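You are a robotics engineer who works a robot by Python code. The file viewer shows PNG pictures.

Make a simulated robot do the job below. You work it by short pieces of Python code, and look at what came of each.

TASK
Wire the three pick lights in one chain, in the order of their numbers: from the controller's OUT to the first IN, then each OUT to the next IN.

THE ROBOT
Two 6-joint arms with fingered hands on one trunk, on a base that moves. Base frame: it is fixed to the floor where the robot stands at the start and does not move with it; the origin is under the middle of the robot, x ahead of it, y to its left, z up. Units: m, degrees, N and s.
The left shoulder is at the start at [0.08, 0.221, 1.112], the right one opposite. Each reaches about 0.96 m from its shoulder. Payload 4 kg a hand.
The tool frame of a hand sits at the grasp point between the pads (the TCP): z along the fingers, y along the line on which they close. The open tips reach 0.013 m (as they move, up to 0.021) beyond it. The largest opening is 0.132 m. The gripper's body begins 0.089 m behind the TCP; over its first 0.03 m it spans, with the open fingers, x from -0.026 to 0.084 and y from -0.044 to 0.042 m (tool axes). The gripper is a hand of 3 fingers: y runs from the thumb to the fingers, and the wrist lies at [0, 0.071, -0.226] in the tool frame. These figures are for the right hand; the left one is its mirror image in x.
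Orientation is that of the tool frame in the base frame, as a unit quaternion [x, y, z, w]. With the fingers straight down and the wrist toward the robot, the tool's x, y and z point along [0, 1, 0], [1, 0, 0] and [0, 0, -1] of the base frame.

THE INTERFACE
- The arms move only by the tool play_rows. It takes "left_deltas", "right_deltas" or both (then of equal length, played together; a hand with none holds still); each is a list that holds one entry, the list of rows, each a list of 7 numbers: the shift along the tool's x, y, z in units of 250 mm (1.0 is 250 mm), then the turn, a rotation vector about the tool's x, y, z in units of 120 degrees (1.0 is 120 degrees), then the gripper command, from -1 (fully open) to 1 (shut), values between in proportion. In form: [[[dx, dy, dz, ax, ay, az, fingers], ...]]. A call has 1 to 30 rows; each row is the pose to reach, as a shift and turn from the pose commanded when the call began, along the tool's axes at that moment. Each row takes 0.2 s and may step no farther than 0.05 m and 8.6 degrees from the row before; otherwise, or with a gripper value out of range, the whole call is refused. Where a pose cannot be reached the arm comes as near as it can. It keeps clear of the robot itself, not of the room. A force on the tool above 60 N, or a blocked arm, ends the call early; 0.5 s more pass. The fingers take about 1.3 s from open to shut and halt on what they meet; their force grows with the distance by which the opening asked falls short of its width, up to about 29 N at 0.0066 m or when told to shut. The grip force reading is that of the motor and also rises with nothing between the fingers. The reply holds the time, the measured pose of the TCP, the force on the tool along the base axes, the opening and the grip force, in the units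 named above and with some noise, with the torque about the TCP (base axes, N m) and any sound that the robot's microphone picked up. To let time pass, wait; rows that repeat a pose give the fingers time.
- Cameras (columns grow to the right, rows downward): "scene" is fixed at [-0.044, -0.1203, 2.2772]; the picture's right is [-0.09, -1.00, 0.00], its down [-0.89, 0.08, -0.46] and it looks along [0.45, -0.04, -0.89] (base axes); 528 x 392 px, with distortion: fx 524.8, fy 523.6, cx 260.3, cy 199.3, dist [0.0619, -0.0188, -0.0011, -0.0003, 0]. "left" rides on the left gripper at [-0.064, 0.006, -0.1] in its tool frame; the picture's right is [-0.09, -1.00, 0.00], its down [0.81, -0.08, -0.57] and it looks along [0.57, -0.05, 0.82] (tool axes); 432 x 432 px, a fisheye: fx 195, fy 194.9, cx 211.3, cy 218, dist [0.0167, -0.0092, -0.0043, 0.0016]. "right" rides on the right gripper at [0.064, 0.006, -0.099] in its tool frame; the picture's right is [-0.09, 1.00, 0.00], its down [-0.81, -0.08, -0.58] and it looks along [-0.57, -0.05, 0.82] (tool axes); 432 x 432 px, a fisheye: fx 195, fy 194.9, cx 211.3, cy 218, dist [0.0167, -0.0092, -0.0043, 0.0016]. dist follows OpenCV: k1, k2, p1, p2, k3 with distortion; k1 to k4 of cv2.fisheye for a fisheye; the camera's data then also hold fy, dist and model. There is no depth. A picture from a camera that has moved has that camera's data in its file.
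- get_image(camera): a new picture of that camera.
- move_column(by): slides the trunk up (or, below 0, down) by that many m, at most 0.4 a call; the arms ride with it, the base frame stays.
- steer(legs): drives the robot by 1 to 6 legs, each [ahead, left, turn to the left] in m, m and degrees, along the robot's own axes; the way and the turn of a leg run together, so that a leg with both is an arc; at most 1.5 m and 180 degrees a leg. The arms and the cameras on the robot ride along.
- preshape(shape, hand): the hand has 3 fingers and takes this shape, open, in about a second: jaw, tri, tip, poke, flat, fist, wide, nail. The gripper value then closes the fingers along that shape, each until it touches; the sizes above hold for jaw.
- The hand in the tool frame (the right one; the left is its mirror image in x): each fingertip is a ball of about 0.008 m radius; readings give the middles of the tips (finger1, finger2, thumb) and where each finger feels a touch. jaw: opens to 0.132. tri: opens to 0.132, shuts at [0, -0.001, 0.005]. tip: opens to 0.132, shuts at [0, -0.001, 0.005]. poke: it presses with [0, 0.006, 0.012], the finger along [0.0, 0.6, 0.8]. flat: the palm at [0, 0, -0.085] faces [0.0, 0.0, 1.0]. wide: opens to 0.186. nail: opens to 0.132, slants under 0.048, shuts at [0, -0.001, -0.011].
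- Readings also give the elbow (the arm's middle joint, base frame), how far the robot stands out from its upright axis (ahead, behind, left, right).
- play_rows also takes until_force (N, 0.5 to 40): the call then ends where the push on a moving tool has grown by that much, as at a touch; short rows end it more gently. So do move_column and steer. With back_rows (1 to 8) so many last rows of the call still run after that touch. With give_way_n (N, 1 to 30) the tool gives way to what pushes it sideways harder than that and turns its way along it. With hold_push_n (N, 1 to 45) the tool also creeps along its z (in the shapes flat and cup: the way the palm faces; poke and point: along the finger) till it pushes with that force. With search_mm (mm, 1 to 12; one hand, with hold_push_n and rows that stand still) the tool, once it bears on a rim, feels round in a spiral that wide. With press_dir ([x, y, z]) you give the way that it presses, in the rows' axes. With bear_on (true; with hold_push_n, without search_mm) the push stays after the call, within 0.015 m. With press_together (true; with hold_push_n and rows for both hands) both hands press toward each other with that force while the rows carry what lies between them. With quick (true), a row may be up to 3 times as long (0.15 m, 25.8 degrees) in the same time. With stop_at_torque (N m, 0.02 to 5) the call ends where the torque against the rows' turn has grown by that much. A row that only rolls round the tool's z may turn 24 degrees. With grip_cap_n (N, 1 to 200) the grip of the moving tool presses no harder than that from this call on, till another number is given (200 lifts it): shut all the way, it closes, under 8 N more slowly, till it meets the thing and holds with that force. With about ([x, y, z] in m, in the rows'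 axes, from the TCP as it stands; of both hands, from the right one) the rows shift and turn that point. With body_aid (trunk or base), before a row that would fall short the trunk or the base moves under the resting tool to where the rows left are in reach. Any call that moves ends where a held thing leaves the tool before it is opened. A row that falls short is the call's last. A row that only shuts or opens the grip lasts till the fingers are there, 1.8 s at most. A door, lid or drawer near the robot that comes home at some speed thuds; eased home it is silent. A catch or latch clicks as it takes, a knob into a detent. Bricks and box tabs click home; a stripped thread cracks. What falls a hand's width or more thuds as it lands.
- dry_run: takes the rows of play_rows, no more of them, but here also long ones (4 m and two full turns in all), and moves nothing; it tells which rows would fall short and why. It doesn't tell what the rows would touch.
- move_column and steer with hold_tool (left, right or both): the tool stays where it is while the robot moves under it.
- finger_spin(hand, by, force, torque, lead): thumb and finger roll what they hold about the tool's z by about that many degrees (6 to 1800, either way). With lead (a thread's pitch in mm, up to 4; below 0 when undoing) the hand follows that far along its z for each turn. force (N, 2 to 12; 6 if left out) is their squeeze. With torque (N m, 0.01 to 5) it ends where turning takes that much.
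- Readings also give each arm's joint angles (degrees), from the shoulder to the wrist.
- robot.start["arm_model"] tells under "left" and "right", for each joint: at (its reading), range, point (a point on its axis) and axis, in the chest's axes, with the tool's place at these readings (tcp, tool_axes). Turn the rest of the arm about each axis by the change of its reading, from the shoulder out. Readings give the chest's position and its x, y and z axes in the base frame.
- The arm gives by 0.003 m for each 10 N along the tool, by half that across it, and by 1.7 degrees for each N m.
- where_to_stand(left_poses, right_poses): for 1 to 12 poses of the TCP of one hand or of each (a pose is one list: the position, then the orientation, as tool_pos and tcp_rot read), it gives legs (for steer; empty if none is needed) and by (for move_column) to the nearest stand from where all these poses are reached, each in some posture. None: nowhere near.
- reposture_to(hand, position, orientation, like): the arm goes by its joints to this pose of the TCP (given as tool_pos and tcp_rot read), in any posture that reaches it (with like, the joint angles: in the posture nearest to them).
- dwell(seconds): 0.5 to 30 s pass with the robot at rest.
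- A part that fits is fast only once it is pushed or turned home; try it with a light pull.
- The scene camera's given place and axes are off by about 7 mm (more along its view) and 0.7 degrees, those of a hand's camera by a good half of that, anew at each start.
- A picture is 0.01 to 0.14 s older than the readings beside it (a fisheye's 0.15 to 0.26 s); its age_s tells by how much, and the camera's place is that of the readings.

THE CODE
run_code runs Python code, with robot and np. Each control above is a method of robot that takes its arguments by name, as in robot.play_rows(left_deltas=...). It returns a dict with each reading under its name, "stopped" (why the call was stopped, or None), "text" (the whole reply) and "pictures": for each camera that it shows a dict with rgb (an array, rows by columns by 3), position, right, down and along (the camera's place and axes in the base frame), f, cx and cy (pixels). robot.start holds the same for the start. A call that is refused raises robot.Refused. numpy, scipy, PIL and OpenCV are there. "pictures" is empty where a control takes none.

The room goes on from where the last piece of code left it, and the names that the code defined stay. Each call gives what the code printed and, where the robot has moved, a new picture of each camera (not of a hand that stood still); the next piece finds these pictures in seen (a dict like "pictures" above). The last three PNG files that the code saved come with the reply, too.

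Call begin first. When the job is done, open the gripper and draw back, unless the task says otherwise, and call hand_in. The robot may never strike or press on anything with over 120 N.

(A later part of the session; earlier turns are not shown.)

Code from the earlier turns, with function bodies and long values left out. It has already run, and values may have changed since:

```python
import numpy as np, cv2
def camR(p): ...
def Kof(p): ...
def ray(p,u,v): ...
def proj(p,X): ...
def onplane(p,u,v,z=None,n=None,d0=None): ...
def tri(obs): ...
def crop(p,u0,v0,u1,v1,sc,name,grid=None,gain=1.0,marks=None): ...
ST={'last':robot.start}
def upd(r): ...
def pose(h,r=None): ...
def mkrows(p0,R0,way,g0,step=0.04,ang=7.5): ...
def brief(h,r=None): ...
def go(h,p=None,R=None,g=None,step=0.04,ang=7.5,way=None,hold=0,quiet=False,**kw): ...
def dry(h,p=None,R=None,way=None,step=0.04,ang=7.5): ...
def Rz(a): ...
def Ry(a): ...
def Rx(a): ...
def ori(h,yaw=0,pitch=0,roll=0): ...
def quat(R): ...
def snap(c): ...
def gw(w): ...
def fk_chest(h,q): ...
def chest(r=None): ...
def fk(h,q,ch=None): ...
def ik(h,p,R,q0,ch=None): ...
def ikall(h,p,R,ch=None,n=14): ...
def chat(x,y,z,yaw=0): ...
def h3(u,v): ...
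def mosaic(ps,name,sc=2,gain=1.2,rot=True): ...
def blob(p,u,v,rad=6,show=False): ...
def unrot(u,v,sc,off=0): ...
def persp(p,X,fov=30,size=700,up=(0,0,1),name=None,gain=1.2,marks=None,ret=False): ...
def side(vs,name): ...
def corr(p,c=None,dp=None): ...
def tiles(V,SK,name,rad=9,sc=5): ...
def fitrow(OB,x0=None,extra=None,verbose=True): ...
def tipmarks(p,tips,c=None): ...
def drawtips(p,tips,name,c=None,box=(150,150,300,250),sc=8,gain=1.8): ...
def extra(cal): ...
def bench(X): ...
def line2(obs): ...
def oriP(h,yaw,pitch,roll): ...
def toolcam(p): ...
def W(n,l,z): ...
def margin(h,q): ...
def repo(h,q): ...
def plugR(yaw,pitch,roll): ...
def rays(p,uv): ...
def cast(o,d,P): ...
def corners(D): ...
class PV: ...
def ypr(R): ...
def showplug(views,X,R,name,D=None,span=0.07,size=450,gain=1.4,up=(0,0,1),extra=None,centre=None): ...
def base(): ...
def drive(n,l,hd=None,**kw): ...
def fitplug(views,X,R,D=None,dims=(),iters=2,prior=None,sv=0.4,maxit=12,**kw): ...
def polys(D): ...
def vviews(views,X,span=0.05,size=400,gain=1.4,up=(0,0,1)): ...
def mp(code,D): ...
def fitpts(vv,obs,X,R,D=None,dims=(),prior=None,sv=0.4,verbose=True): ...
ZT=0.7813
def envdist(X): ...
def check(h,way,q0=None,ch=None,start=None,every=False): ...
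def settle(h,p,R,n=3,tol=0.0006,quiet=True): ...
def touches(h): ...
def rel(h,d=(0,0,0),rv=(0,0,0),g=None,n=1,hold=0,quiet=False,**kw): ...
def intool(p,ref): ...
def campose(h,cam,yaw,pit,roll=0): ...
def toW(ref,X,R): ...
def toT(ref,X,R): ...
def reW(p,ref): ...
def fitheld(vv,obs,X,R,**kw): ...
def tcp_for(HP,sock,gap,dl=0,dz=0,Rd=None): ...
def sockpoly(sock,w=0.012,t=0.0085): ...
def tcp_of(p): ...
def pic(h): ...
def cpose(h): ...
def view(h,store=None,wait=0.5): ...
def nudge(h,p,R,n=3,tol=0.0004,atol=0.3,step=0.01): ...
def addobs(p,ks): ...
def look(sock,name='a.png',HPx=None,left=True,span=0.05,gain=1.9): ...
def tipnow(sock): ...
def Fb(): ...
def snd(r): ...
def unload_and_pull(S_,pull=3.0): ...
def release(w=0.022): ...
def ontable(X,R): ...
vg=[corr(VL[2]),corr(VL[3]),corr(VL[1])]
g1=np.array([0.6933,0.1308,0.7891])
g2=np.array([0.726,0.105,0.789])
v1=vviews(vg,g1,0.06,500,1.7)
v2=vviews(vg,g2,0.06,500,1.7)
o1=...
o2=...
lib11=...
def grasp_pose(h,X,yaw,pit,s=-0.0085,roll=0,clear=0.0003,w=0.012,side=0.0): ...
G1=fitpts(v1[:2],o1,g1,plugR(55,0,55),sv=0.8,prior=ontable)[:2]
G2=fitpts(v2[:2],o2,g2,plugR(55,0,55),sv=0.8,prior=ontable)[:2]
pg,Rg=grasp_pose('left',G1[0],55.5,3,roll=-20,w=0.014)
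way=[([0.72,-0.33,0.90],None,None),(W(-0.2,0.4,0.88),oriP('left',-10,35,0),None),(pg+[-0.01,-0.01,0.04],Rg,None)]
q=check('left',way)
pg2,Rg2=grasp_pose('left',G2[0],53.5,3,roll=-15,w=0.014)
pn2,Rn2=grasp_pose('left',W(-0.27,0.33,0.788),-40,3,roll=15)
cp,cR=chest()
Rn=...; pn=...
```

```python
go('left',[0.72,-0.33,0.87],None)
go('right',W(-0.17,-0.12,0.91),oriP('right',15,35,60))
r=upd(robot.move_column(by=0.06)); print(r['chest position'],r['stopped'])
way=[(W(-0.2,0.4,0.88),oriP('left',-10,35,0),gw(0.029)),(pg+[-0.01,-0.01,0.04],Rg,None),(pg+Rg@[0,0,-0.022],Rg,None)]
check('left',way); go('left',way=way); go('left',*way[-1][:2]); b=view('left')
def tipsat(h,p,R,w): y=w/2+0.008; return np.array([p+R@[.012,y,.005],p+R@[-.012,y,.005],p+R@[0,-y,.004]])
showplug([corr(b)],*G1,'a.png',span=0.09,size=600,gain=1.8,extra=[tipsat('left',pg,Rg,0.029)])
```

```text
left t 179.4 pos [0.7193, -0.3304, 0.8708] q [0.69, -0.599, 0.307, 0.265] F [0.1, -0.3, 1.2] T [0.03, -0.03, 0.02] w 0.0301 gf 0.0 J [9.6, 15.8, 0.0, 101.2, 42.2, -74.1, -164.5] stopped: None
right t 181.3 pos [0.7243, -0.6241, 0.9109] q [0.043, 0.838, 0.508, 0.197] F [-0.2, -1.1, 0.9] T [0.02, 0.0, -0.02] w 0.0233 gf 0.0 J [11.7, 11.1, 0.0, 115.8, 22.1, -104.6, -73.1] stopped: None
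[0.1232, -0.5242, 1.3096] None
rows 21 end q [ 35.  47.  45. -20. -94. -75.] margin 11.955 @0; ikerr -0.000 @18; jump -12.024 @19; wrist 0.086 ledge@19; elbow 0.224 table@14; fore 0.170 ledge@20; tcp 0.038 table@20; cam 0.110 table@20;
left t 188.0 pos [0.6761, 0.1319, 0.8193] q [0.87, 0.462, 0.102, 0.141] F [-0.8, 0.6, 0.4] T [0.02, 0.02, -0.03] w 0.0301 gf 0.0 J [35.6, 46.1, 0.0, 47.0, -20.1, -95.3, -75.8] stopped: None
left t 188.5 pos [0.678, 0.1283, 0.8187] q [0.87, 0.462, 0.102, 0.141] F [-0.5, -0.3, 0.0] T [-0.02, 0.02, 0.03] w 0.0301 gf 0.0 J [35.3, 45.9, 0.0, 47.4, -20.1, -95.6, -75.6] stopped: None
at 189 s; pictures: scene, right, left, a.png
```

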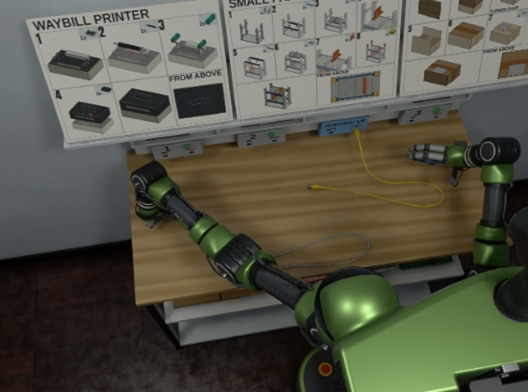

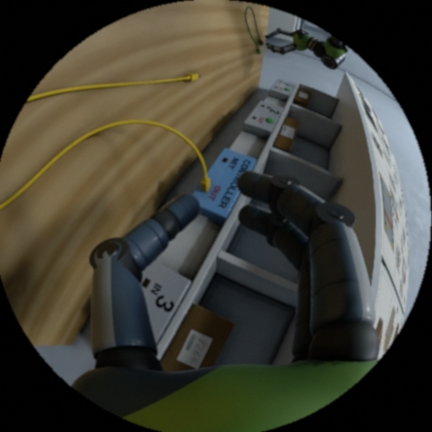

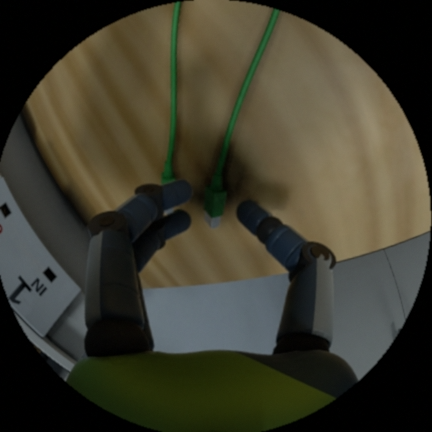

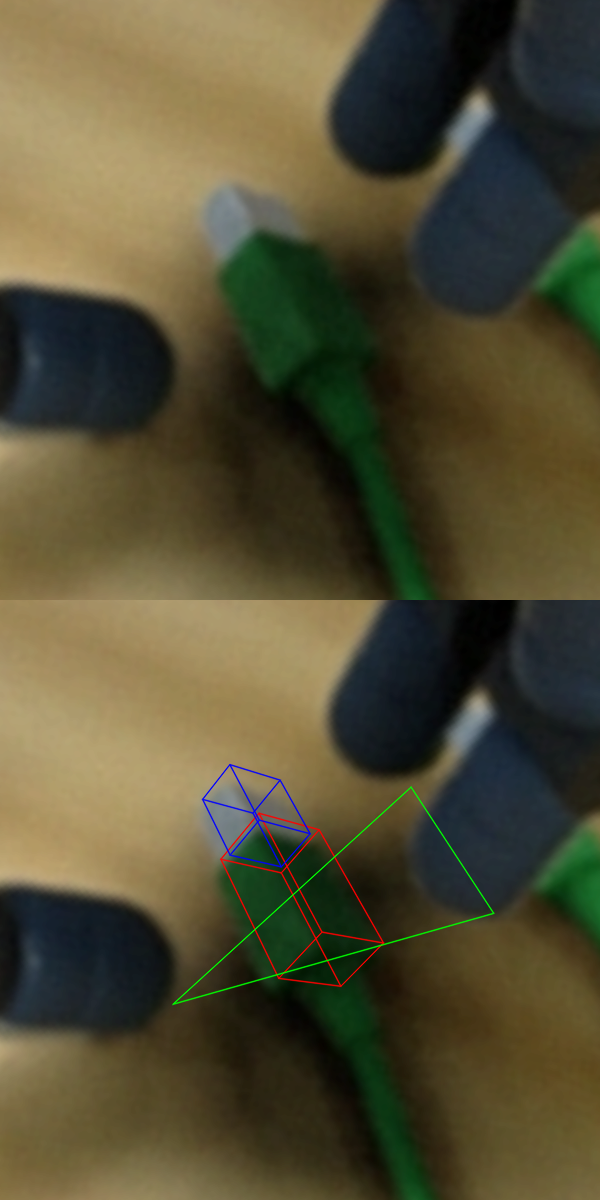

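```python
a_=Rz(55.5)@[1,0,0]
pgx=pg-0.001*a_
go('left',pgx+Rg@[0,0,-0.007],Rg,gw(0.023),step=0.01,hold=2)
r=rel('left',Rg@[0,0,0.010],n=10,until_force=2.0); touches('left')
b1=view('left')
rel('left',g=1.0,hold=3,grip_cap_n=8); touches('left'); b2=view('left')
rel('left',[0,0,0.015],n=3); b3=view('left'); touches('left')
XtL=np.array([0.009,0,0.008])
side(vviews([toolcam(b1),toolcam(b2),toolcam(b3)],XtL,0.06,500,2.2,up=(0,0,-1)),'a.png')
```

```text
left t 190.2 pos [0.6815, 0.1263, 0.8075] q [0.867, 0.465, 0.106, 0.144] F [-0.5, 1.3, 0.5] T [-0.04, -0.02, 0.05] w 0.0221 gf 0.0 J [35.1, 46.4, 0.0, 44.2, -19.7, -93.1, -74.1] stopped: None
left t 192.5 pos [0.683, 0.1258, 0.8013] q [0.867, 0.467, 0.104, 0.142] F [-0.7, -0.6, 2.2] T [-0.01, 0.03, -0.01] w 0.0218 gf 0.1 J [34.9, 46.8, 0.0, 42.5, -19.7, -92.1, -73.4] stopped: stopped in row 9 (left hand): the force on the tool changed by as much as was asked; the commanded pose now lies on the row's line, as far along as the tool got
{'left_gripper_width': 0.0218, 'left_finger_force': 0.1, 'left_fingertips': [[-0.0118, 0.0195, 0.0053], [0.0121, 0.0195, 0.0049], [0.0004, -0.0199, 0.0038]], 'left_touch': [None, None, [-0.0052, -0.0212, 0.0145]]} {}
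left t 194.4 pos [0.6818, 0.1248, 0.8021] q [0.866, 0.466, 0.106, 0.143] F [0.2, 0.2, 1.6] T [0.01, -0.01, 0.04] w 0.0039 gf 5.1 J [34.9, 46.5, 0.0, 43.1, -19.6, -92.3, -73.5] stopped: None
{'left_gripper_width': 0.0039, 'left_finger_force': 5.1, 'left_fingertips': [[-0.0123, 0.0076, 0.0042], [0.0122, 0.0115, 0.0059], [0.0008, -0.0105, 0.0043]], 'left_touch': [[-0.0096, 0.005, 0.0114], [0.0113, 0.0052, 0.0066], [0.0016, -0.0059, 0.0077]]} {}
left t 196.4 pos [0.6823, 0.1254, 0.816] q [0.866, 0.466, 0.106, 0.143] F [-0.6, 0.4, -0.4] T [0.03, 0.0, -0.02] w 0.0 gf 8.0 J [34.9, 46.2, 0.0, 46.1, -19.7, -94.9, -74.4] stopped: None
{'left_gripper_width': 0.0, 'left_finger_force': 7.4, 'left_fingertips': [[-0.0122, 0.0027, 0.0037], [0.012, 0.0078, 0.0053], [0.0006, -0.0077, 0.0028]], 'left_touch': [None, [0.0094, 0.003, 0.0112], [0.0037, -0.0073, 0.0117]]} {}
at 197 s; pictures: scene, left, a.png
```

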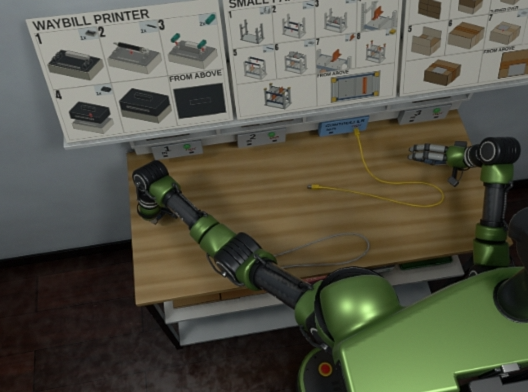

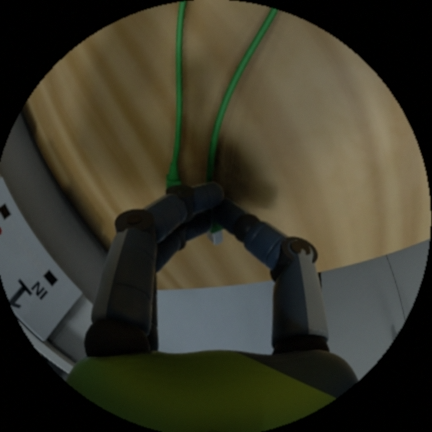

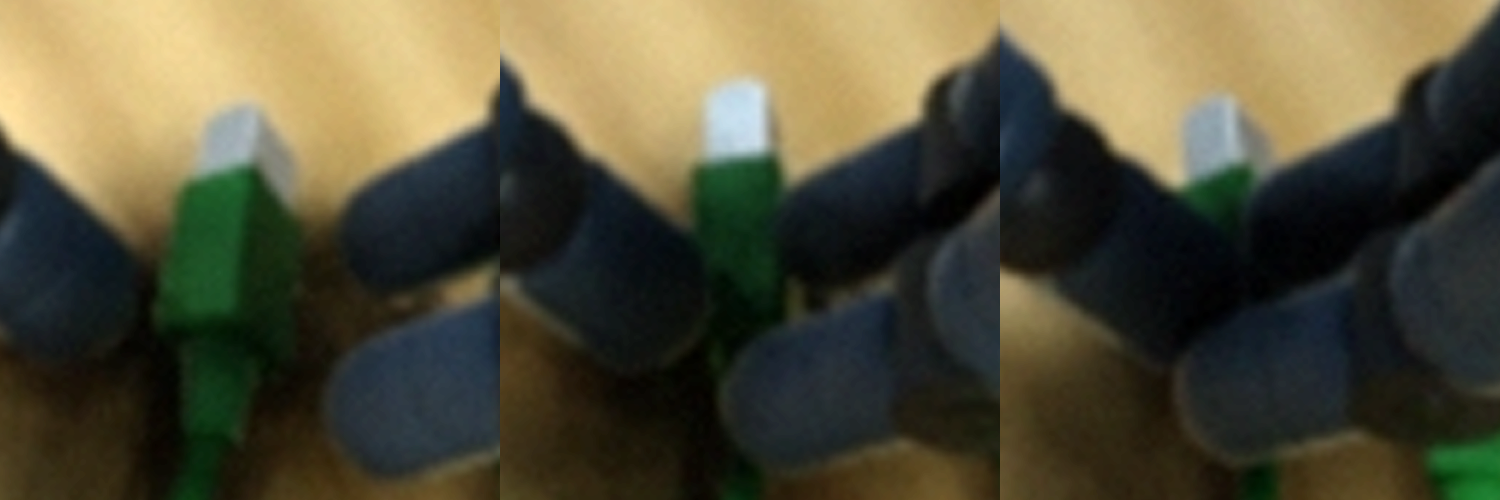

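```python
r=rel('left',[0,0,-0.008],n=4,until_force=2.0); 
rel('left',g=gw(0.028),hold=2); rel('left',[0,0,0.012],n=2); b=view('left')
showplug([corr(b)],*G1,'a.png',span=0.09,size=600,gain=1.8)
```

```text
left t 198.3 pos [0.6836, 0.1257, 0.8089] q [0.866, 0.467, 0.105, 0.143] F [0.0, -0.4, -0.9] T [0.0, 0.01, -0.01] w 0.0 gf 8.4 J [34.9, 46.4, 0.0, 44.4, -19.6, -93.4, -73.9] stopped: None
left t 199.8 pos [0.6836, 0.1258, 0.8087] q [0.866, 0.467, 0.105, 0.143] F [-0.6, -0.3, -0.6] T [-0.01, -0.01, -0.01] w 0.0272 gf 0.1 J [34.9, 46.4, 0.0, 44.3, -19.6, -93.4, -73.9] stopped: None
left t 200.6 pos [0.6828, 0.1249, 0.8196] q [0.866, 0.467, 0.105, 0.143] F [-0.5, -0.1, -0.5] T [0.0, 0.01, -0.01] w 0.0272 gf 0.0 J [34.9, 46.2, 0.0, 46.7, -19.7, -95.4, -74.6] stopped: None
at 201 s; pictures: scene, left, a.png
```

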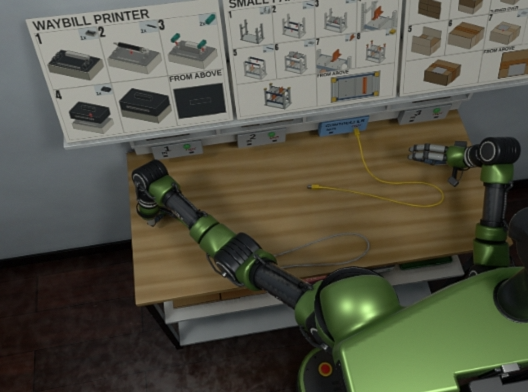

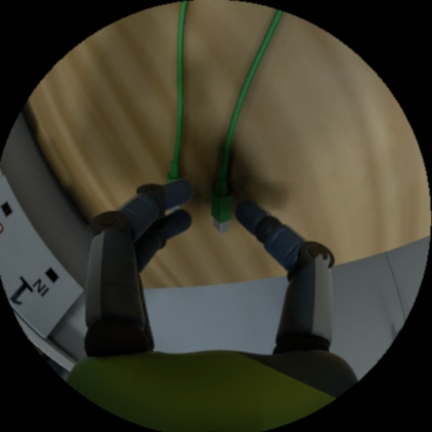

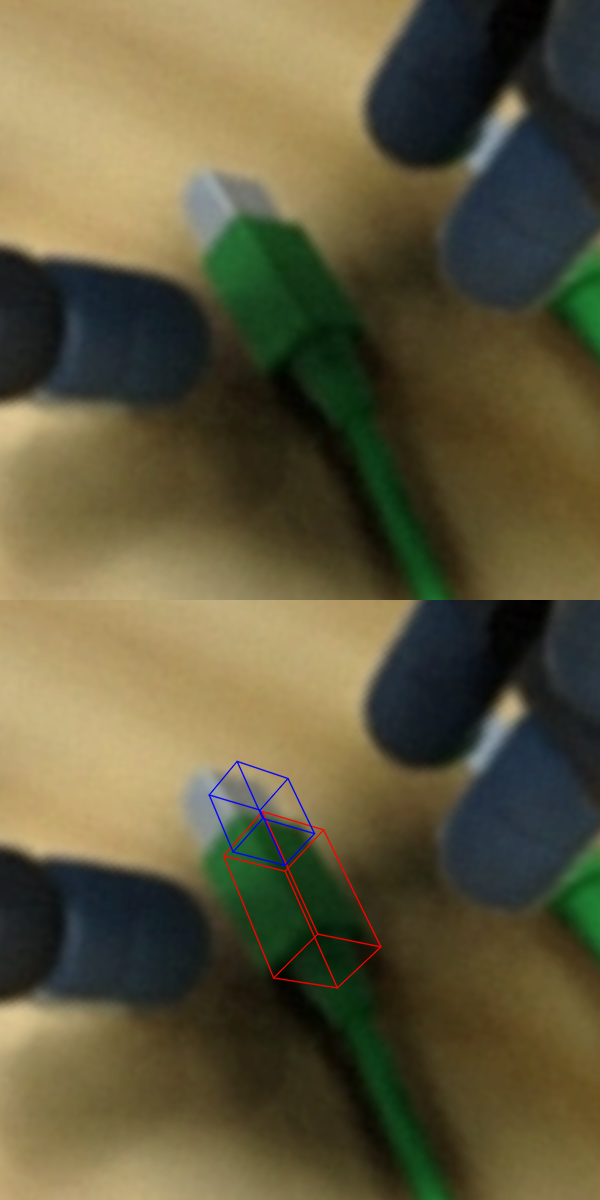

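```python
def flatprior(X,R): return ontable(X,R)+[np.degrees(np.arcsin(R[2,0]))/1.5]
vv=vviews([corr(b)],G1[0],0.09,600)
G1=fitpts(vv,[{'bf++':(238,214),'br++':(315,325),'bf+-':(203,262),'br+-':(266,374),'bf-+':(303,224),'br-+':(364,330)}],G1[0],G1[1],sv=0.01,prior=flatprior)[:2]
def pick(h,X,yaw,pit,roll=0,s=-0.0085,w=0.026,cap=8,name='a.png',side_=0.0):
    pg,Rg=grasp_pose(h,X,yaw,pit,s=s,roll=roll,side=side_)
    go(h,pg+Rg@[0,0,-0.016],Rg,gw(w),step=0.015,ang=5,hold=1,quiet=True)
    go(h,pg+Rg@[0,0,-0.005],Rg,step=0.008,hold=1,quiet=True)
    r=rel(h,Rg@[0,0,0.009],n=9,until_force=1.8); print('planned',pg); touches(h); b1=view(h)
    return b1
b1=pick('left',G1[0],ypr(G1[1])[0],1,roll=-5)
rel('left',g=1.0,hold=4,grip_cap_n=8); touches('left'); b2=view('left')
side(vviews([toolcam(b1),toolcam(b2)],XtL,0.06,500,2.2,up=(0,0,-1)),'a.png')
```

```text
X [0.6911 0.1339 0.7894] ypr [61.7 -1.4 38.8] {} rms mm 0.49 sd mm [0.4 0.3 0.6] sd deg [1.8 0.8 1.2] dv [0. 0.]
left t 206.1 pos [0.683, 0.1251, 0.8045] q [0.858, 0.51, 0.038, 0.041] F [0.8, 1.1, -0.1] T [0.01, 0.0, 0.01] w 0.0252 gf 0.1 J [30.3, 63.8, 0.0, 8.5, -30.6, -87.4, -58.7] stopped: None
planned [0.6866 0.1266 0.7948]
{'left_gripper_width': 0.0252, 'left_finger_force': 0.1, 'left_fingertips': [[-0.0122, 0.0203, 0.0046], [0.0124, 0.0212, 0.0047], [0.0002, -0.0216, 0.0038]]} {}
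left t 208.7 pos [0.6839, 0.1254, 0.8063] q [0.859, 0.51, 0.038, 0.041] F [0.3, -0.6, 4.5] T [-0.03, -0.04, -0.01] w 0.0002 gf 5.5 J [30.3, 63.9, 0.0, 8.5, -30.6, -87.4, -58.7] stopped: None
{'left_gripper_width': 0.0002, 'left_finger_force': 5.5, 'left_fingertips': [[-0.0119, 0.0048, 0.0041], [0.012, 0.0076, 0.0052], [0.0, -0.005, 0.0032]], 'left_touch': [None, [0.008, 0.006, 0.0138], [0.0012, -0.0029, 0.0099]]} {}
at 209 s; pictures: scene, left, a.png
```

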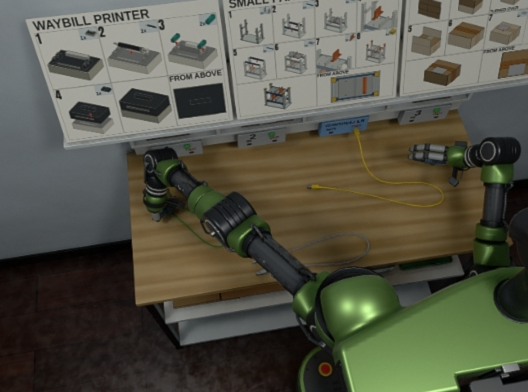

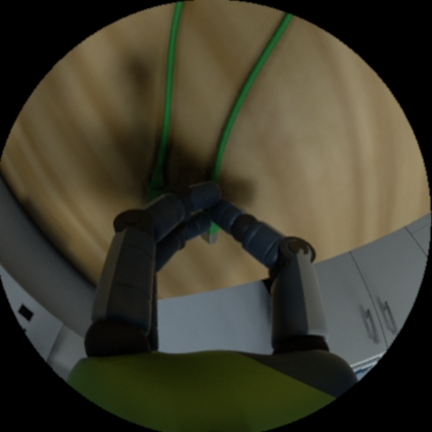

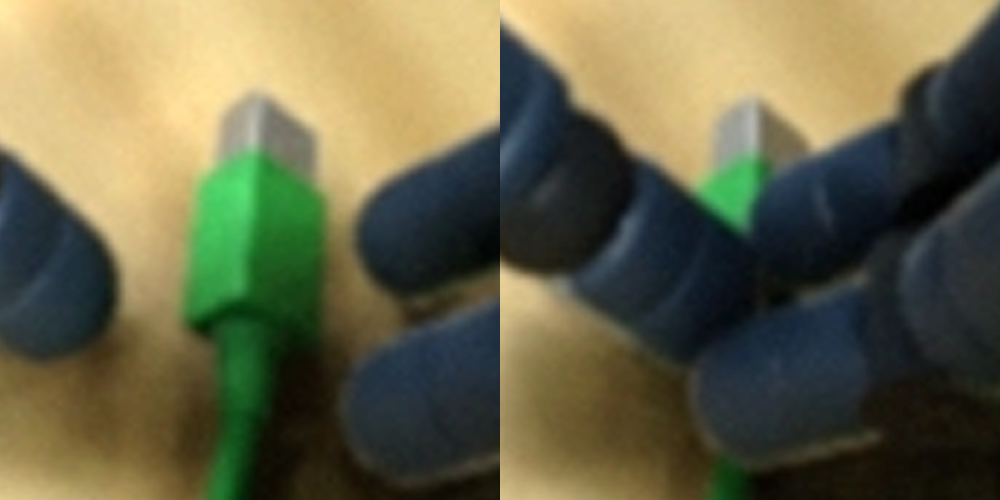

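```python
rel('left',g=gw(0.028),hold=2,quiet=True); rel('left',[-0.01,-0.01,0.02],n=2)
r=upd(robot.steer(legs=[[0,0.17,0]],hold_tool='left')); print(r['stopped'],bench(base()[0]),base()[1]); brief('left'); brief('right')
b=view('left')
showplug([corr(b)],*G1,'a.png',span=0.09,size=600,gain=1.8)
pg,Rg=grasp_pose('left',G1[0],60,1,roll=-5)
pn,Rn=grasp_pose('left',W(-0.26,0.66,0.788),62,1,roll=-5)
check('left',[(pg,Rg,None),(pg+[0,0,0.02],Rg,None),(pn+[0,0,0.02],Rn,None),(pn,Rn,None)])
```

```text
left t 211.8 pos [0.673, 0.1123, 0.8264] q [0.859, 0.509, 0.038, 0.042] F [-0.8, -0.1, -0.6] T [0.0, -0.03, 0.03] w 0.0283 gf 0.1 J [30.0, 49.7, 0.0, 40.5, -31.4, -102.8, -67.6] stopped: None
None [-0.7619  0.1289  0.    ] 5.8
left t 214.6 pos [0.6735, 0.1107, 0.826] q [0.859, 0.509, 0.038, 0.042] F [0.2, 0.1, 0.2] T [-0.03, 0.0, 0.02] w 0.0283 gf 0.1 J [21.9, 38.9, 0.0, 60.4, -31.3, -114.9, -65.3] stopped: None
right t 214.6 pos [0.7129, -0.5239, 0.9714] q [0.043, 0.837, 0.508, 0.198] F [-0.3, -0.8, 0.0] T [0.02, 0.02, -0.02] w 0.0233 gf 0.1 J [11.7, 11.1, 0.0, 116.0, 22.2, -104.8, -73.1] stopped: None
rows 7 end q [  30.   25.   79.  -35. -115.  -75.] margin 0.000 @3; ikerr -0.066 @5; jump -16.134 @0; wrist 0.092 ledge@1; elbow 0.225 table@5; fore 0.137 ledge@1; tcp 0.014 table@0; cam 0.099 table@0;
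at 215 s; pictures: scene, right, left, a.png
```

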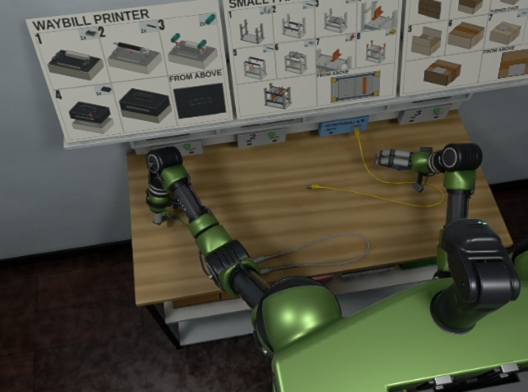

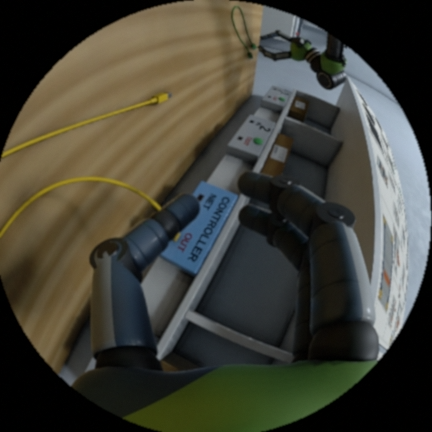

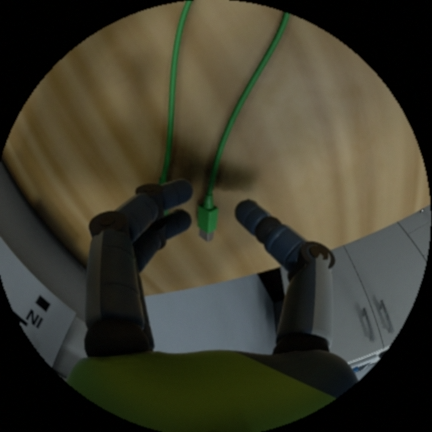

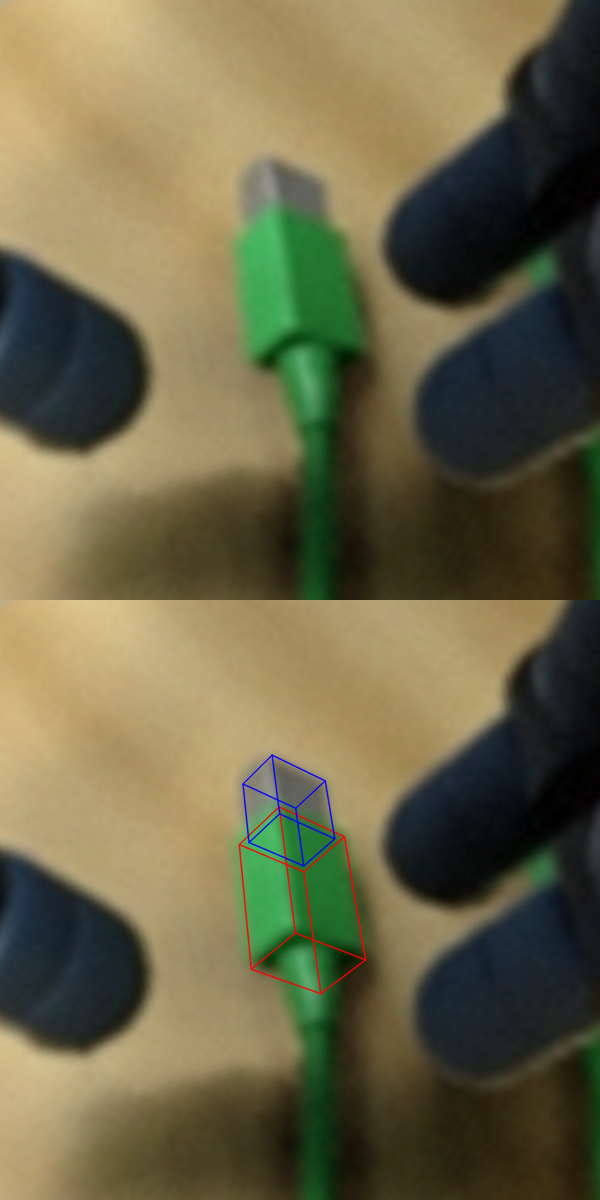

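```python
pn,Rn=grasp_pose('left',W(-0.26,0.66,0.788),55,4,roll=-14)
check('left',[(pg,Rg,None),(pg+[0,0,0.015],Rg,None),(pn+[0,0,0.015],Rn,None),(pn,Rn,None)])
b1=pick('left',G1[0]+[0,0.0005,0],61,1,roll=-5)
if ST['last']['left_tool_pos'][2]<0.798:
    rel('left',g=1.0,hold=4,grip_cap_n=8); touches('left'); b2=view('left')
    side(vviews([toolcam(b1),toolcam(b2)],XtL,0.06,500,2.2,up=(0,0,-1)),'a.png')
```

```text
rows 7 end q [  33.   20.   87.  -28. -109.  -81.] margin 3.089 @3; ikerr -0.000 @3; jump -16.134 @0; wrist 0.097 ledge@1; elbow 0.226 table@4; fore 0.139 ledge@1; tcp 0.014 table@0; cam 0.091 table@6;
left t 218.9 pos [0.6867, 0.1277, 0.7963] q [0.859, 0.51, 0.031, 0.034] F [0.8, 0.2, 0.8] T [-0.01, -0.01, 0.04] w 0.0262 gf 0.1 J [22.2, 44.2, 0.0, 45.9, -30.7, -107.5, -61.0] stopped: stopped in row 8 (left hand): the force on the tool changed by as much as was asked; the commanded pose now lies on the row's line, as far along as the tool got
planned [0.6865 0.1271 0.7948]
{'left_gripper_width': 0.0262, 'left_finger_force': 0.1, 'left_fingertips': [[-0.0116, 0.0203, 0.0062], [0.0118, 0.0209, 0.0044], [0.0004, -0.0216, 0.0039]], 'left_touch': [None, None, [-0.0048, -0.0236, 0.0139]]} {}
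left t 221.0 pos [0.6849, 0.1269, 0.7979] q [0.859, 0.511, 0.032, 0.034] F [1.0, -0.3, 2.2] T [-0.01, -0.01, 0.02] w 0.0085 gf 7.5 J [22.2, 44.1, 0.0, 46.1, -30.6, -107.5, -61.0] stopped: None
{'left_gripper_width': 0.0085, 'left_finger_force': 7.5, 'left_fingertips': [[-0.0115, 0.0136, 0.006], [0.0117, 0.015, 0.0044], [-0.0005, -0.0129, 0.0041]], 'left_touch': [[-0.0109, 0.0071, 0.0073], [0.0104, 0.0112, 0.0094], [-0.0005, -0.0064, 0.0056]]} {}
at 222 s; pictures: scene, left, a.png
```

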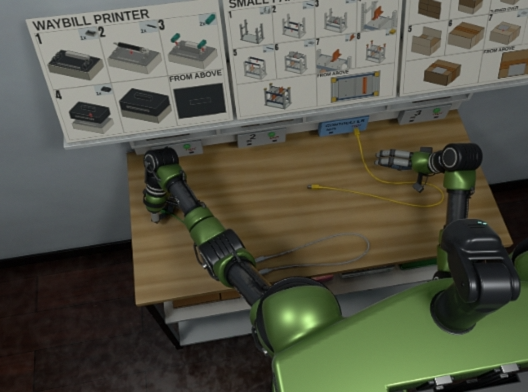

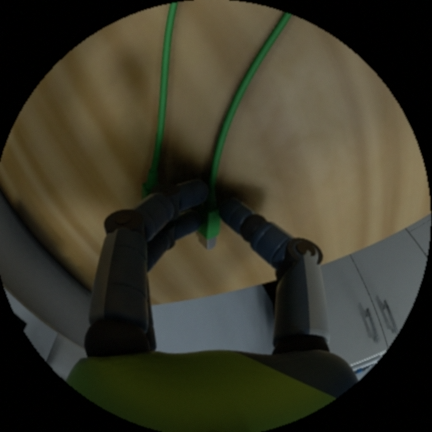

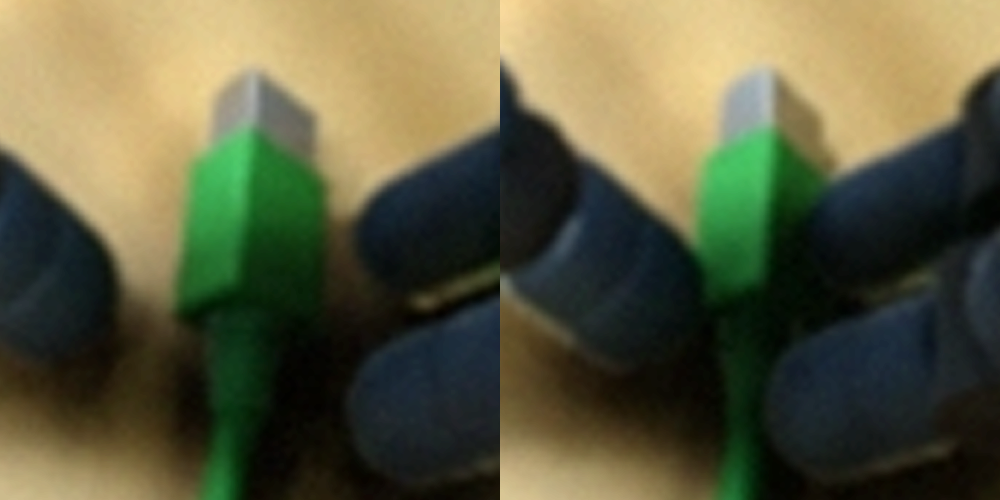

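```python
rel('left',[0,0,0.012],n=3,hold=2); b3=view('left'); touches('left')
rel('left',hold=4,grip_cap_n=14); b4=view('left'); touches('left')
side(vviews([toolcam(b2),toolcam(b3),toolcam(b4)],XtL,0.06,500,2.2,up=(0,0,-1)),'a.png')
```

```text
left t 222.6 pos [0.6859, 0.1266, 0.807] q [0.859, 0.51, 0.032, 0.034] F [0.1, 0.1, -0.8] T [0.01, -0.02, 0.0] w 0.0082 gf 8.1 J [22.2, 43.9, 0.0, 48.4, -31.0, -109.2, -62.2] stopped: None
{'left_gripper_width': 0.0082, 'left_finger_force': 8.0, 'left_fingertips': [[-0.0115, 0.0136, 0.006], [0.0121, 0.0143, 0.0055], [-0.0005, -0.0129, 0.0041]], 'left_touch': [[-0.0113, 0.0069, 0.0072], [0.0111, 0.0088, 0.0087], [0.0005, -0.0056, 0.0059]]} {}
left t 224.2 pos [0.6859, 0.1267, 0.8071] q [0.859, 0.51, 0.032, 0.034] F [-0.2, 0.2, 0.6] T [-0.01, -0.01, 0.03] w 0.0085 gf 14.6 J [22.2, 43.9, 0.0, 48.4, -31.0, -109.2, -62.2] stopped: None
{'left_gripper_width': 0.0085, 'left_finger_force': 14.0, 'left_fingertips': [[-0.0115, 0.0136, 0.006], [0.0121, 0.0143, 0.0055], [-0.0003, -0.0099, 0.0034]], 'left_touch': [[-0.0109, 0.0084, 0.0072], [0.0114, 0.0092, 0.0068], [-0.0003, -0.0038, 0.0037]]} {}
at 225 s; pictures: scene, left, a.png
```

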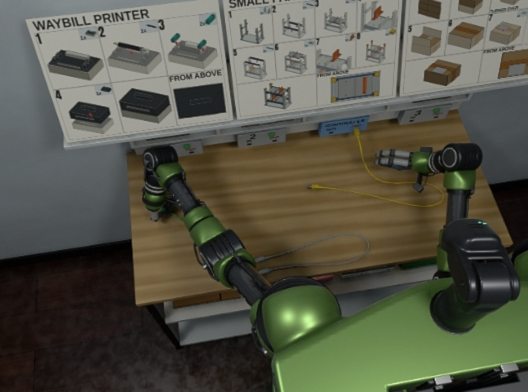

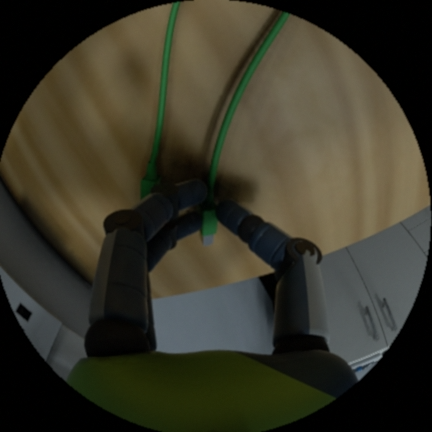

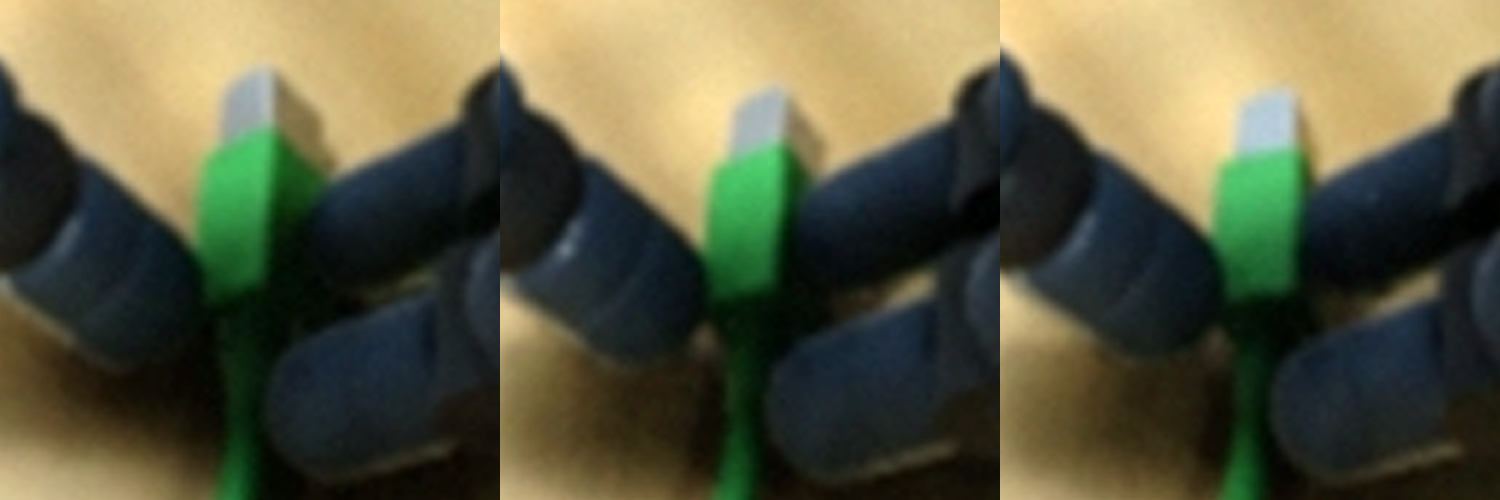

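```python
way=[(pn+[0,0,0.013],Rn,None)]
check('left',way); go('left',way=way,step=0.02,ang=4)
rel('left',[0,0,-0.016],n=8,until_force=1.8); touches('left')
rel('left',g=gw(0.03),hold=2,quiet=True); rel('left',[0,0,0.006],n=1)
way=[(pn+[0,0,0.03],oriP('left',45,15,-14),None),(pn+[0.03,-0.03,0.06],oriP('left',30,25,-10),None)]
check('left',way); go('left',way=way); b=view('left')
Sx=snap('scene'); crop(Sx,110,130,330,320,5,'a.png',20,1.3)
```

```text
rows 4 end q [  33.   21.   88.  -28. -111.  -82.] margin 3.442 @1; ikerr -0.000 @1; jump -12.446 @0; wrist 0.102 ledge@0; elbow 0.228 table@2; fore 0.176 ledge@0; tcp 0.026 table@0; cam 0.104 table@3;
left t 226.8 pos [0.5597, 0.1394, 0.81] q [0.877, 0.464, 0.086, 0.094] F [0.1, -0.6, 0.2] T [0.01, 0.04, 0.0] w 0.0085 gf 14.0 J [33.2, 20.7, 0.0, 88.4, -27.6, -111.2, -81.7] stopped: None
left t 229.2 pos [0.5584, 0.1402, 0.7965] q [0.877, 0.464, 0.085, 0.093] F [-0.2, -0.4, 0.8] T [0.02, 0.0, 0.01] w 0.0087 gf 14.1 J [33.3, 20.2, 0.0, 86.9, -27.3, -109.4, -80.8] stopped: stopped in row 8 (left hand): the force on the tool changed by as much as was asked; the commanded pose now lies on the row's line, as far along as the tool got
{'left_gripper_width': 0.0087, 'left_finger_force': 14.1, 'left_fingertips': [[-0.0115, 0.0136, 0.006], [0.0123, 0.0143, 0.0054], [-0.0011, -0.009, 0.0023]], 'left_touch': [[-0.0112, 0.0067, 0.0078], [0.0109, 0.0098, 0.007], [-0.0006, -0.0029, 0.0024]]} {}
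left t 231.5 pos [0.5591, 0.1398, 0.8032] q [0.877, 0.464, 0.085, 0.093] F [0.1, 0.5, 0.3] T [-0.01, 0.04, -0.03] w 0.0315 gf 0.2 J [33.3, 20.5, 0.0, 87.5, -27.5, -110.3, -81.3] stopped: None
rows 5 end q [ 27.  10. 107. -30. -93. -90.] margin 8.715 @0; ikerr -0.000 @1; jump -5.745 @1; wrist 0.193 ledge@0; elbow 0.231 table@0; fore 0.226 table@0; tcp 0.034 table@0; cam 0.101 table@0;
left t 233.6 pos [0.5863, 0.1101, 0.858] q [0.935, 0.266, 0.233, 0.027] F [-0.1, 0.4, -0.4] T [-0.05, -0.01, -0.02] w 0.0302 gf 0.1 J [27.5, 9.2, 0.0, 108.7, -29.4, -92.9, -90.7] stopped: None
at 234 s; pictures: scene, left, a.png
```

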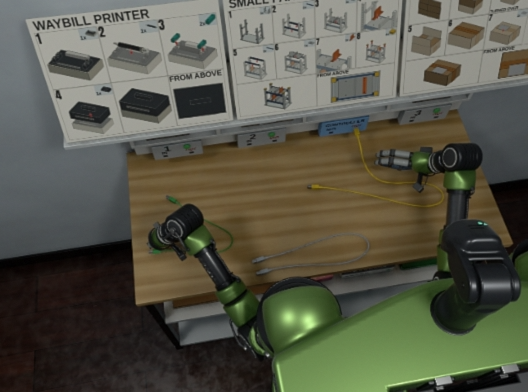

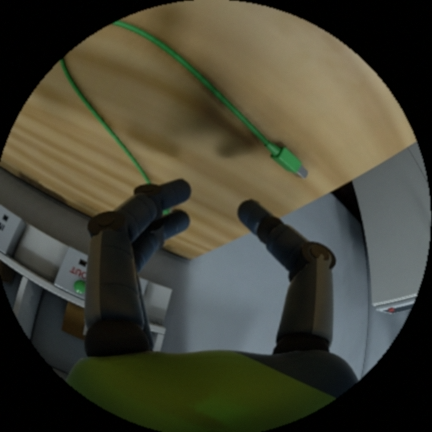

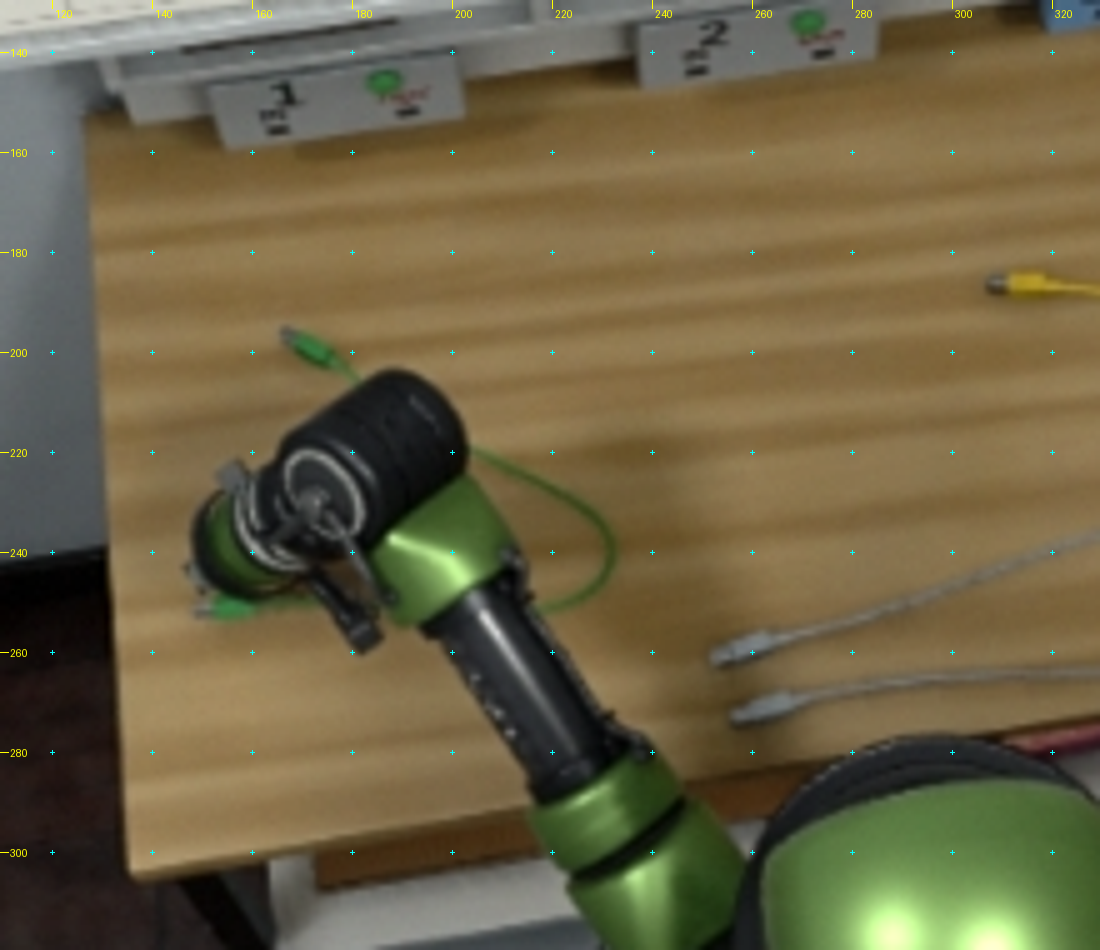

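```python
pg,Rg=grasp_pose('left',G2[0],53,2,roll=-5)
way=[(pg+[-0.03,-0.02,0.035],oriP('left',50,10,-8),gw(0.032)),(pg+Rg@[0,0,-0.022],Rg,None)]
q=check('left',way); check('left',way+[(pg,Rg,None)]); go('left',way=way); b=view('left')
showplug([corr(b)],*G2,'a.png',span=0.07,size=600,gain=1.8)
```

```text
rows 6 end q [  18.   47.   43.  -32. -105.  -65.] margin 6.177 @3; ikerr -0.000 @3; jump -16.526 @5; wrist 0.080 face@5; elbow 0.221 table@1; fore 0.118 ledge@5; tcp 0.035 table@5; cam 0.117 table@0;
rows 7 end q [  18.   49.   36.  -32. -101.  -62.] margin 6.177 @3; ikerr -0.000 @3; jump -16.526 @5; wrist 0.078 face@6; elbow 0.221 table@1; fore 0.118 ledge@5; tcp 0.014 table@6; cam 0.097 table@6;
left t 236.5 pos [0.7185, 0.1042, 0.8151] q [0.893, 0.448, 0.033, 0.032] F [-0.4, -0.3, 0.2] T [0.01, 0.01, 0.01] w 0.0311 gf 0.1 J [18.6, 46.5, 0.0, 44.6, -32.2, -105.6, -65.4] stopped: None
at 237 s; pictures: scene, left, a.png
```

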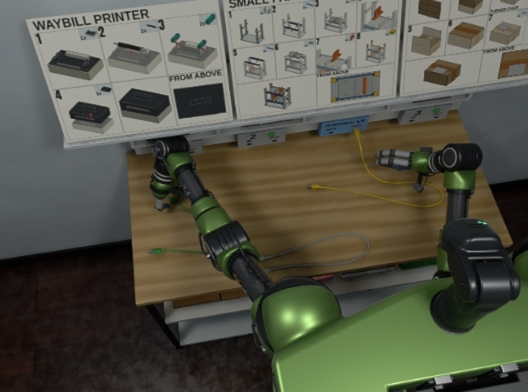

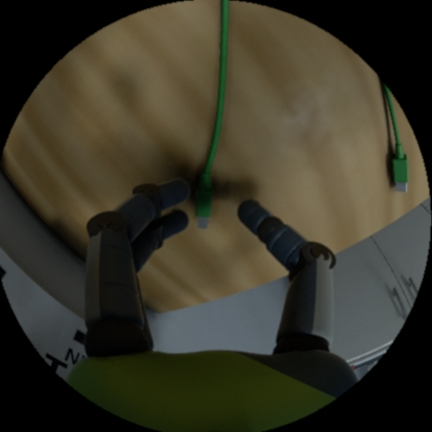

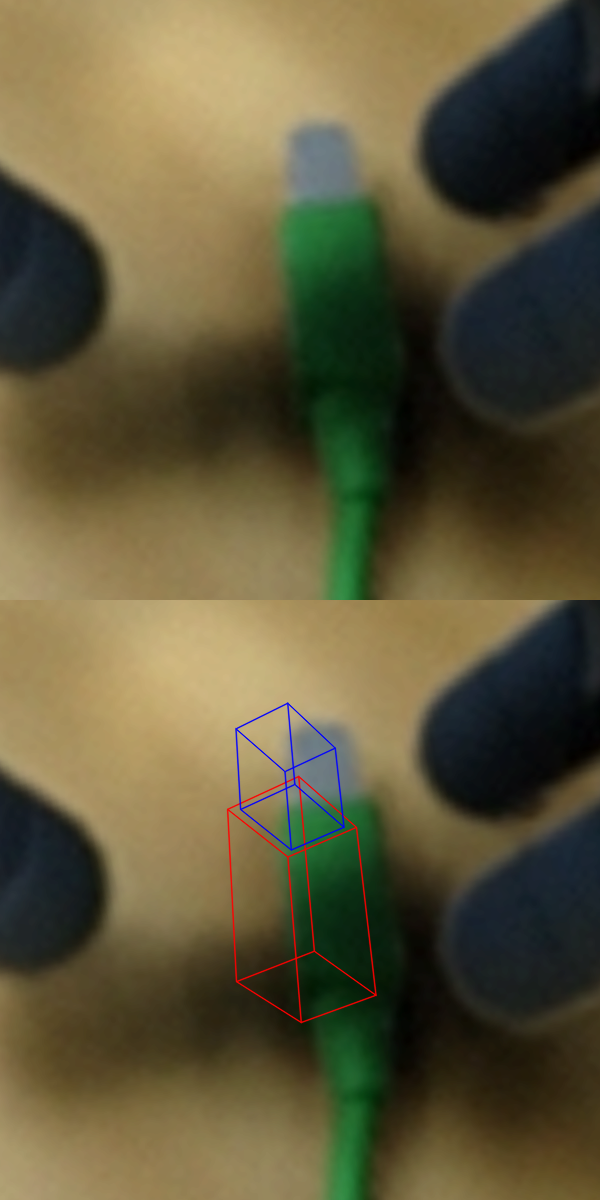

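```python
g1=onplane(corr(b),400,170,0.788); print(g1,bench(g1))
showplug([corr(b)],g1,plugR(88,0,90),'a.png',span=0.07,size=600,gain=2)
```

```text
[0.5581 0.1545 0.788 ] [-0.2662  0.6694  0.788 ]
at 237 s; pictures: a.png
```

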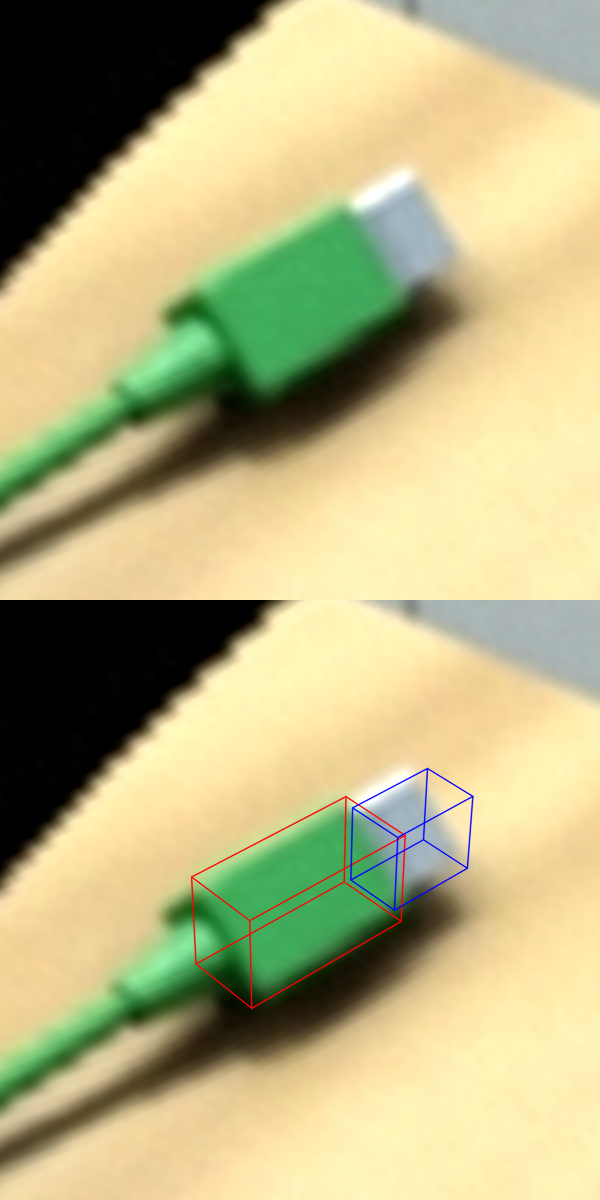

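```python
vv=vviews([corr(b)],G2[0],0.07,600)
G2=fitpts(vv,[{'bf++':(376,200),'br++':(393,383),'bf+-':(281,206),'br+-':(296,386),'nf++':(354,138),'nf+-':(287,141)}],G2[0],plugR(50,0,90),sv=0.01,prior=flatprior)[:2]
y2=ypr(G2[1])[0]
pg,Rg=grasp_pose('left',G2[0],y2,3)
pn,Rn=grasp_pose('left',W(-0.255,0.275,0.788),-55,3)
mid=[(W(-0.125,0.52,0.812),oriP('left',25,3,0),None),(W(-0.16,0.38,0.812),oriP('left',-25,3,0),None),(pn+[0,0,0.013],Rn,None)]
check('left',[(pg,Rg,None),(pg+[0,0,0.015],Rg,None)]+mid+[(pn,Rn,None)])
```

```text
X [0.7282 0.1027 0.7884] ypr [53.1  1.3 91. ] {} rms mm 0.25 sd mm [0.5 0.3 0.5] sd deg [2.9 0.5 0.8] dv [-0. -0.]
rows 18 end q [ -15.    0.  111.  -25.  -80. -137.] margin 10.238 @2; ikerr -0.000 @0; jump -14.926 @0; wrist 0.064 face@0; elbow 0.214 table@10; fore 0.111 ledge@1; tcp 0.014 table@0; cam 0.099 table@0;
at 237 s; pictures: none, as the robot has not moved
```

```python
b1=pick('left',G2[0],y2,6,roll=-2)
if ST['last']['left_tool_pos'][2]<0.799:
    rel('left',g=1.0,hold=4,grip_cap_n=8); touches('left'); b2=view('left')
    rel('left',[0,0,0.014],n=3,hold=2); touches('left'); b3=view('left')
    side(vviews([toolcam(b1),toolcam(b2),toolcam(b3)],XtL,0.06,500,2.2,up=(0,0,-1)),'a.png')
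```

```text
left t 241.0 pos [0.7237, 0.0951, 0.7945] q [0.892, 0.449, 0.052, -0.01] F [-0.7, 0.5, 0.0] T [0.0, 0.06, 0.02] w 0.025 gf 0.0 J [16.0, 46.0, 0.0, 41.7, -35.8, -103.0, -59.6] stopped: stopped in row 7 (left hand): the force on the tool changed by as much as was asked; the commanded pose now lies on the row's line, as far along as the tool got
planned [0.7226 0.0957 0.7958]
{'left_gripper_width': 0.025, 'left_finger_force': 0.0, 'left_fingertips': [[-0.0122, 0.0207, 0.0057], [0.0124, 0.0219, 0.0051], [-0.0002, -0.0215, 0.0041]], 'left_touch': [None, None, [-0.0054, -0.0233, 0.0151]]} {}
left t 242.8 pos [0.7239, 0.0948, 0.7947] q [0.892, 0.449, 0.053, -0.009] F [0.5, 0.3, 1.4] T [-0.04, -0.04, 0.03] w 0.004 gf 8.1 J [16.0, 46.0, 0.0, 41.8, -35.7, -103.0, -59.6] stopped: None
{'left_gripper_width': 0.004, 'left_finger_force': 8.1, 'left_fingertips': [[-0.0122, 0.0109, 0.0058], [0.012, 0.0126, 0.0061], [0.0002, -0.0113, 0.0041]], 'left_touch': [[-0.0121, 0.0057, 0.0087], [0.0117, 0.0069, 0.0049], [-0.0001, -0.0046, 0.0051]]} {}
left t 244.3 pos [0.7242, 0.0947, 0.81] q [0.892, 0.449, 0.052, -0.01] F [0.4, 0.2, 0.2] T [0.04, -0.01, 0.01] w 0.0037 gf 8.2 J [16.0, 45.2, 0.0, 45.5, -36.2, -105.4, -61.4] stopped: None
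{'left_gripper_width': 0.0037, 'left_finger_force': 8.2, 'left_fingertips': [[-0.0122, 0.0109, 0.0058], [0.012, 0.0132, 0.006], [0.0002, -0.0113, 0.0041]], 'left_touch': [[-0.0109, 0.005, 0.0074], [0.0109, 0.0071, 0.0051], [0.0003, -0.0046, 0.0051]]} {}
at 245 s; pictures: scene, left, a.png
```

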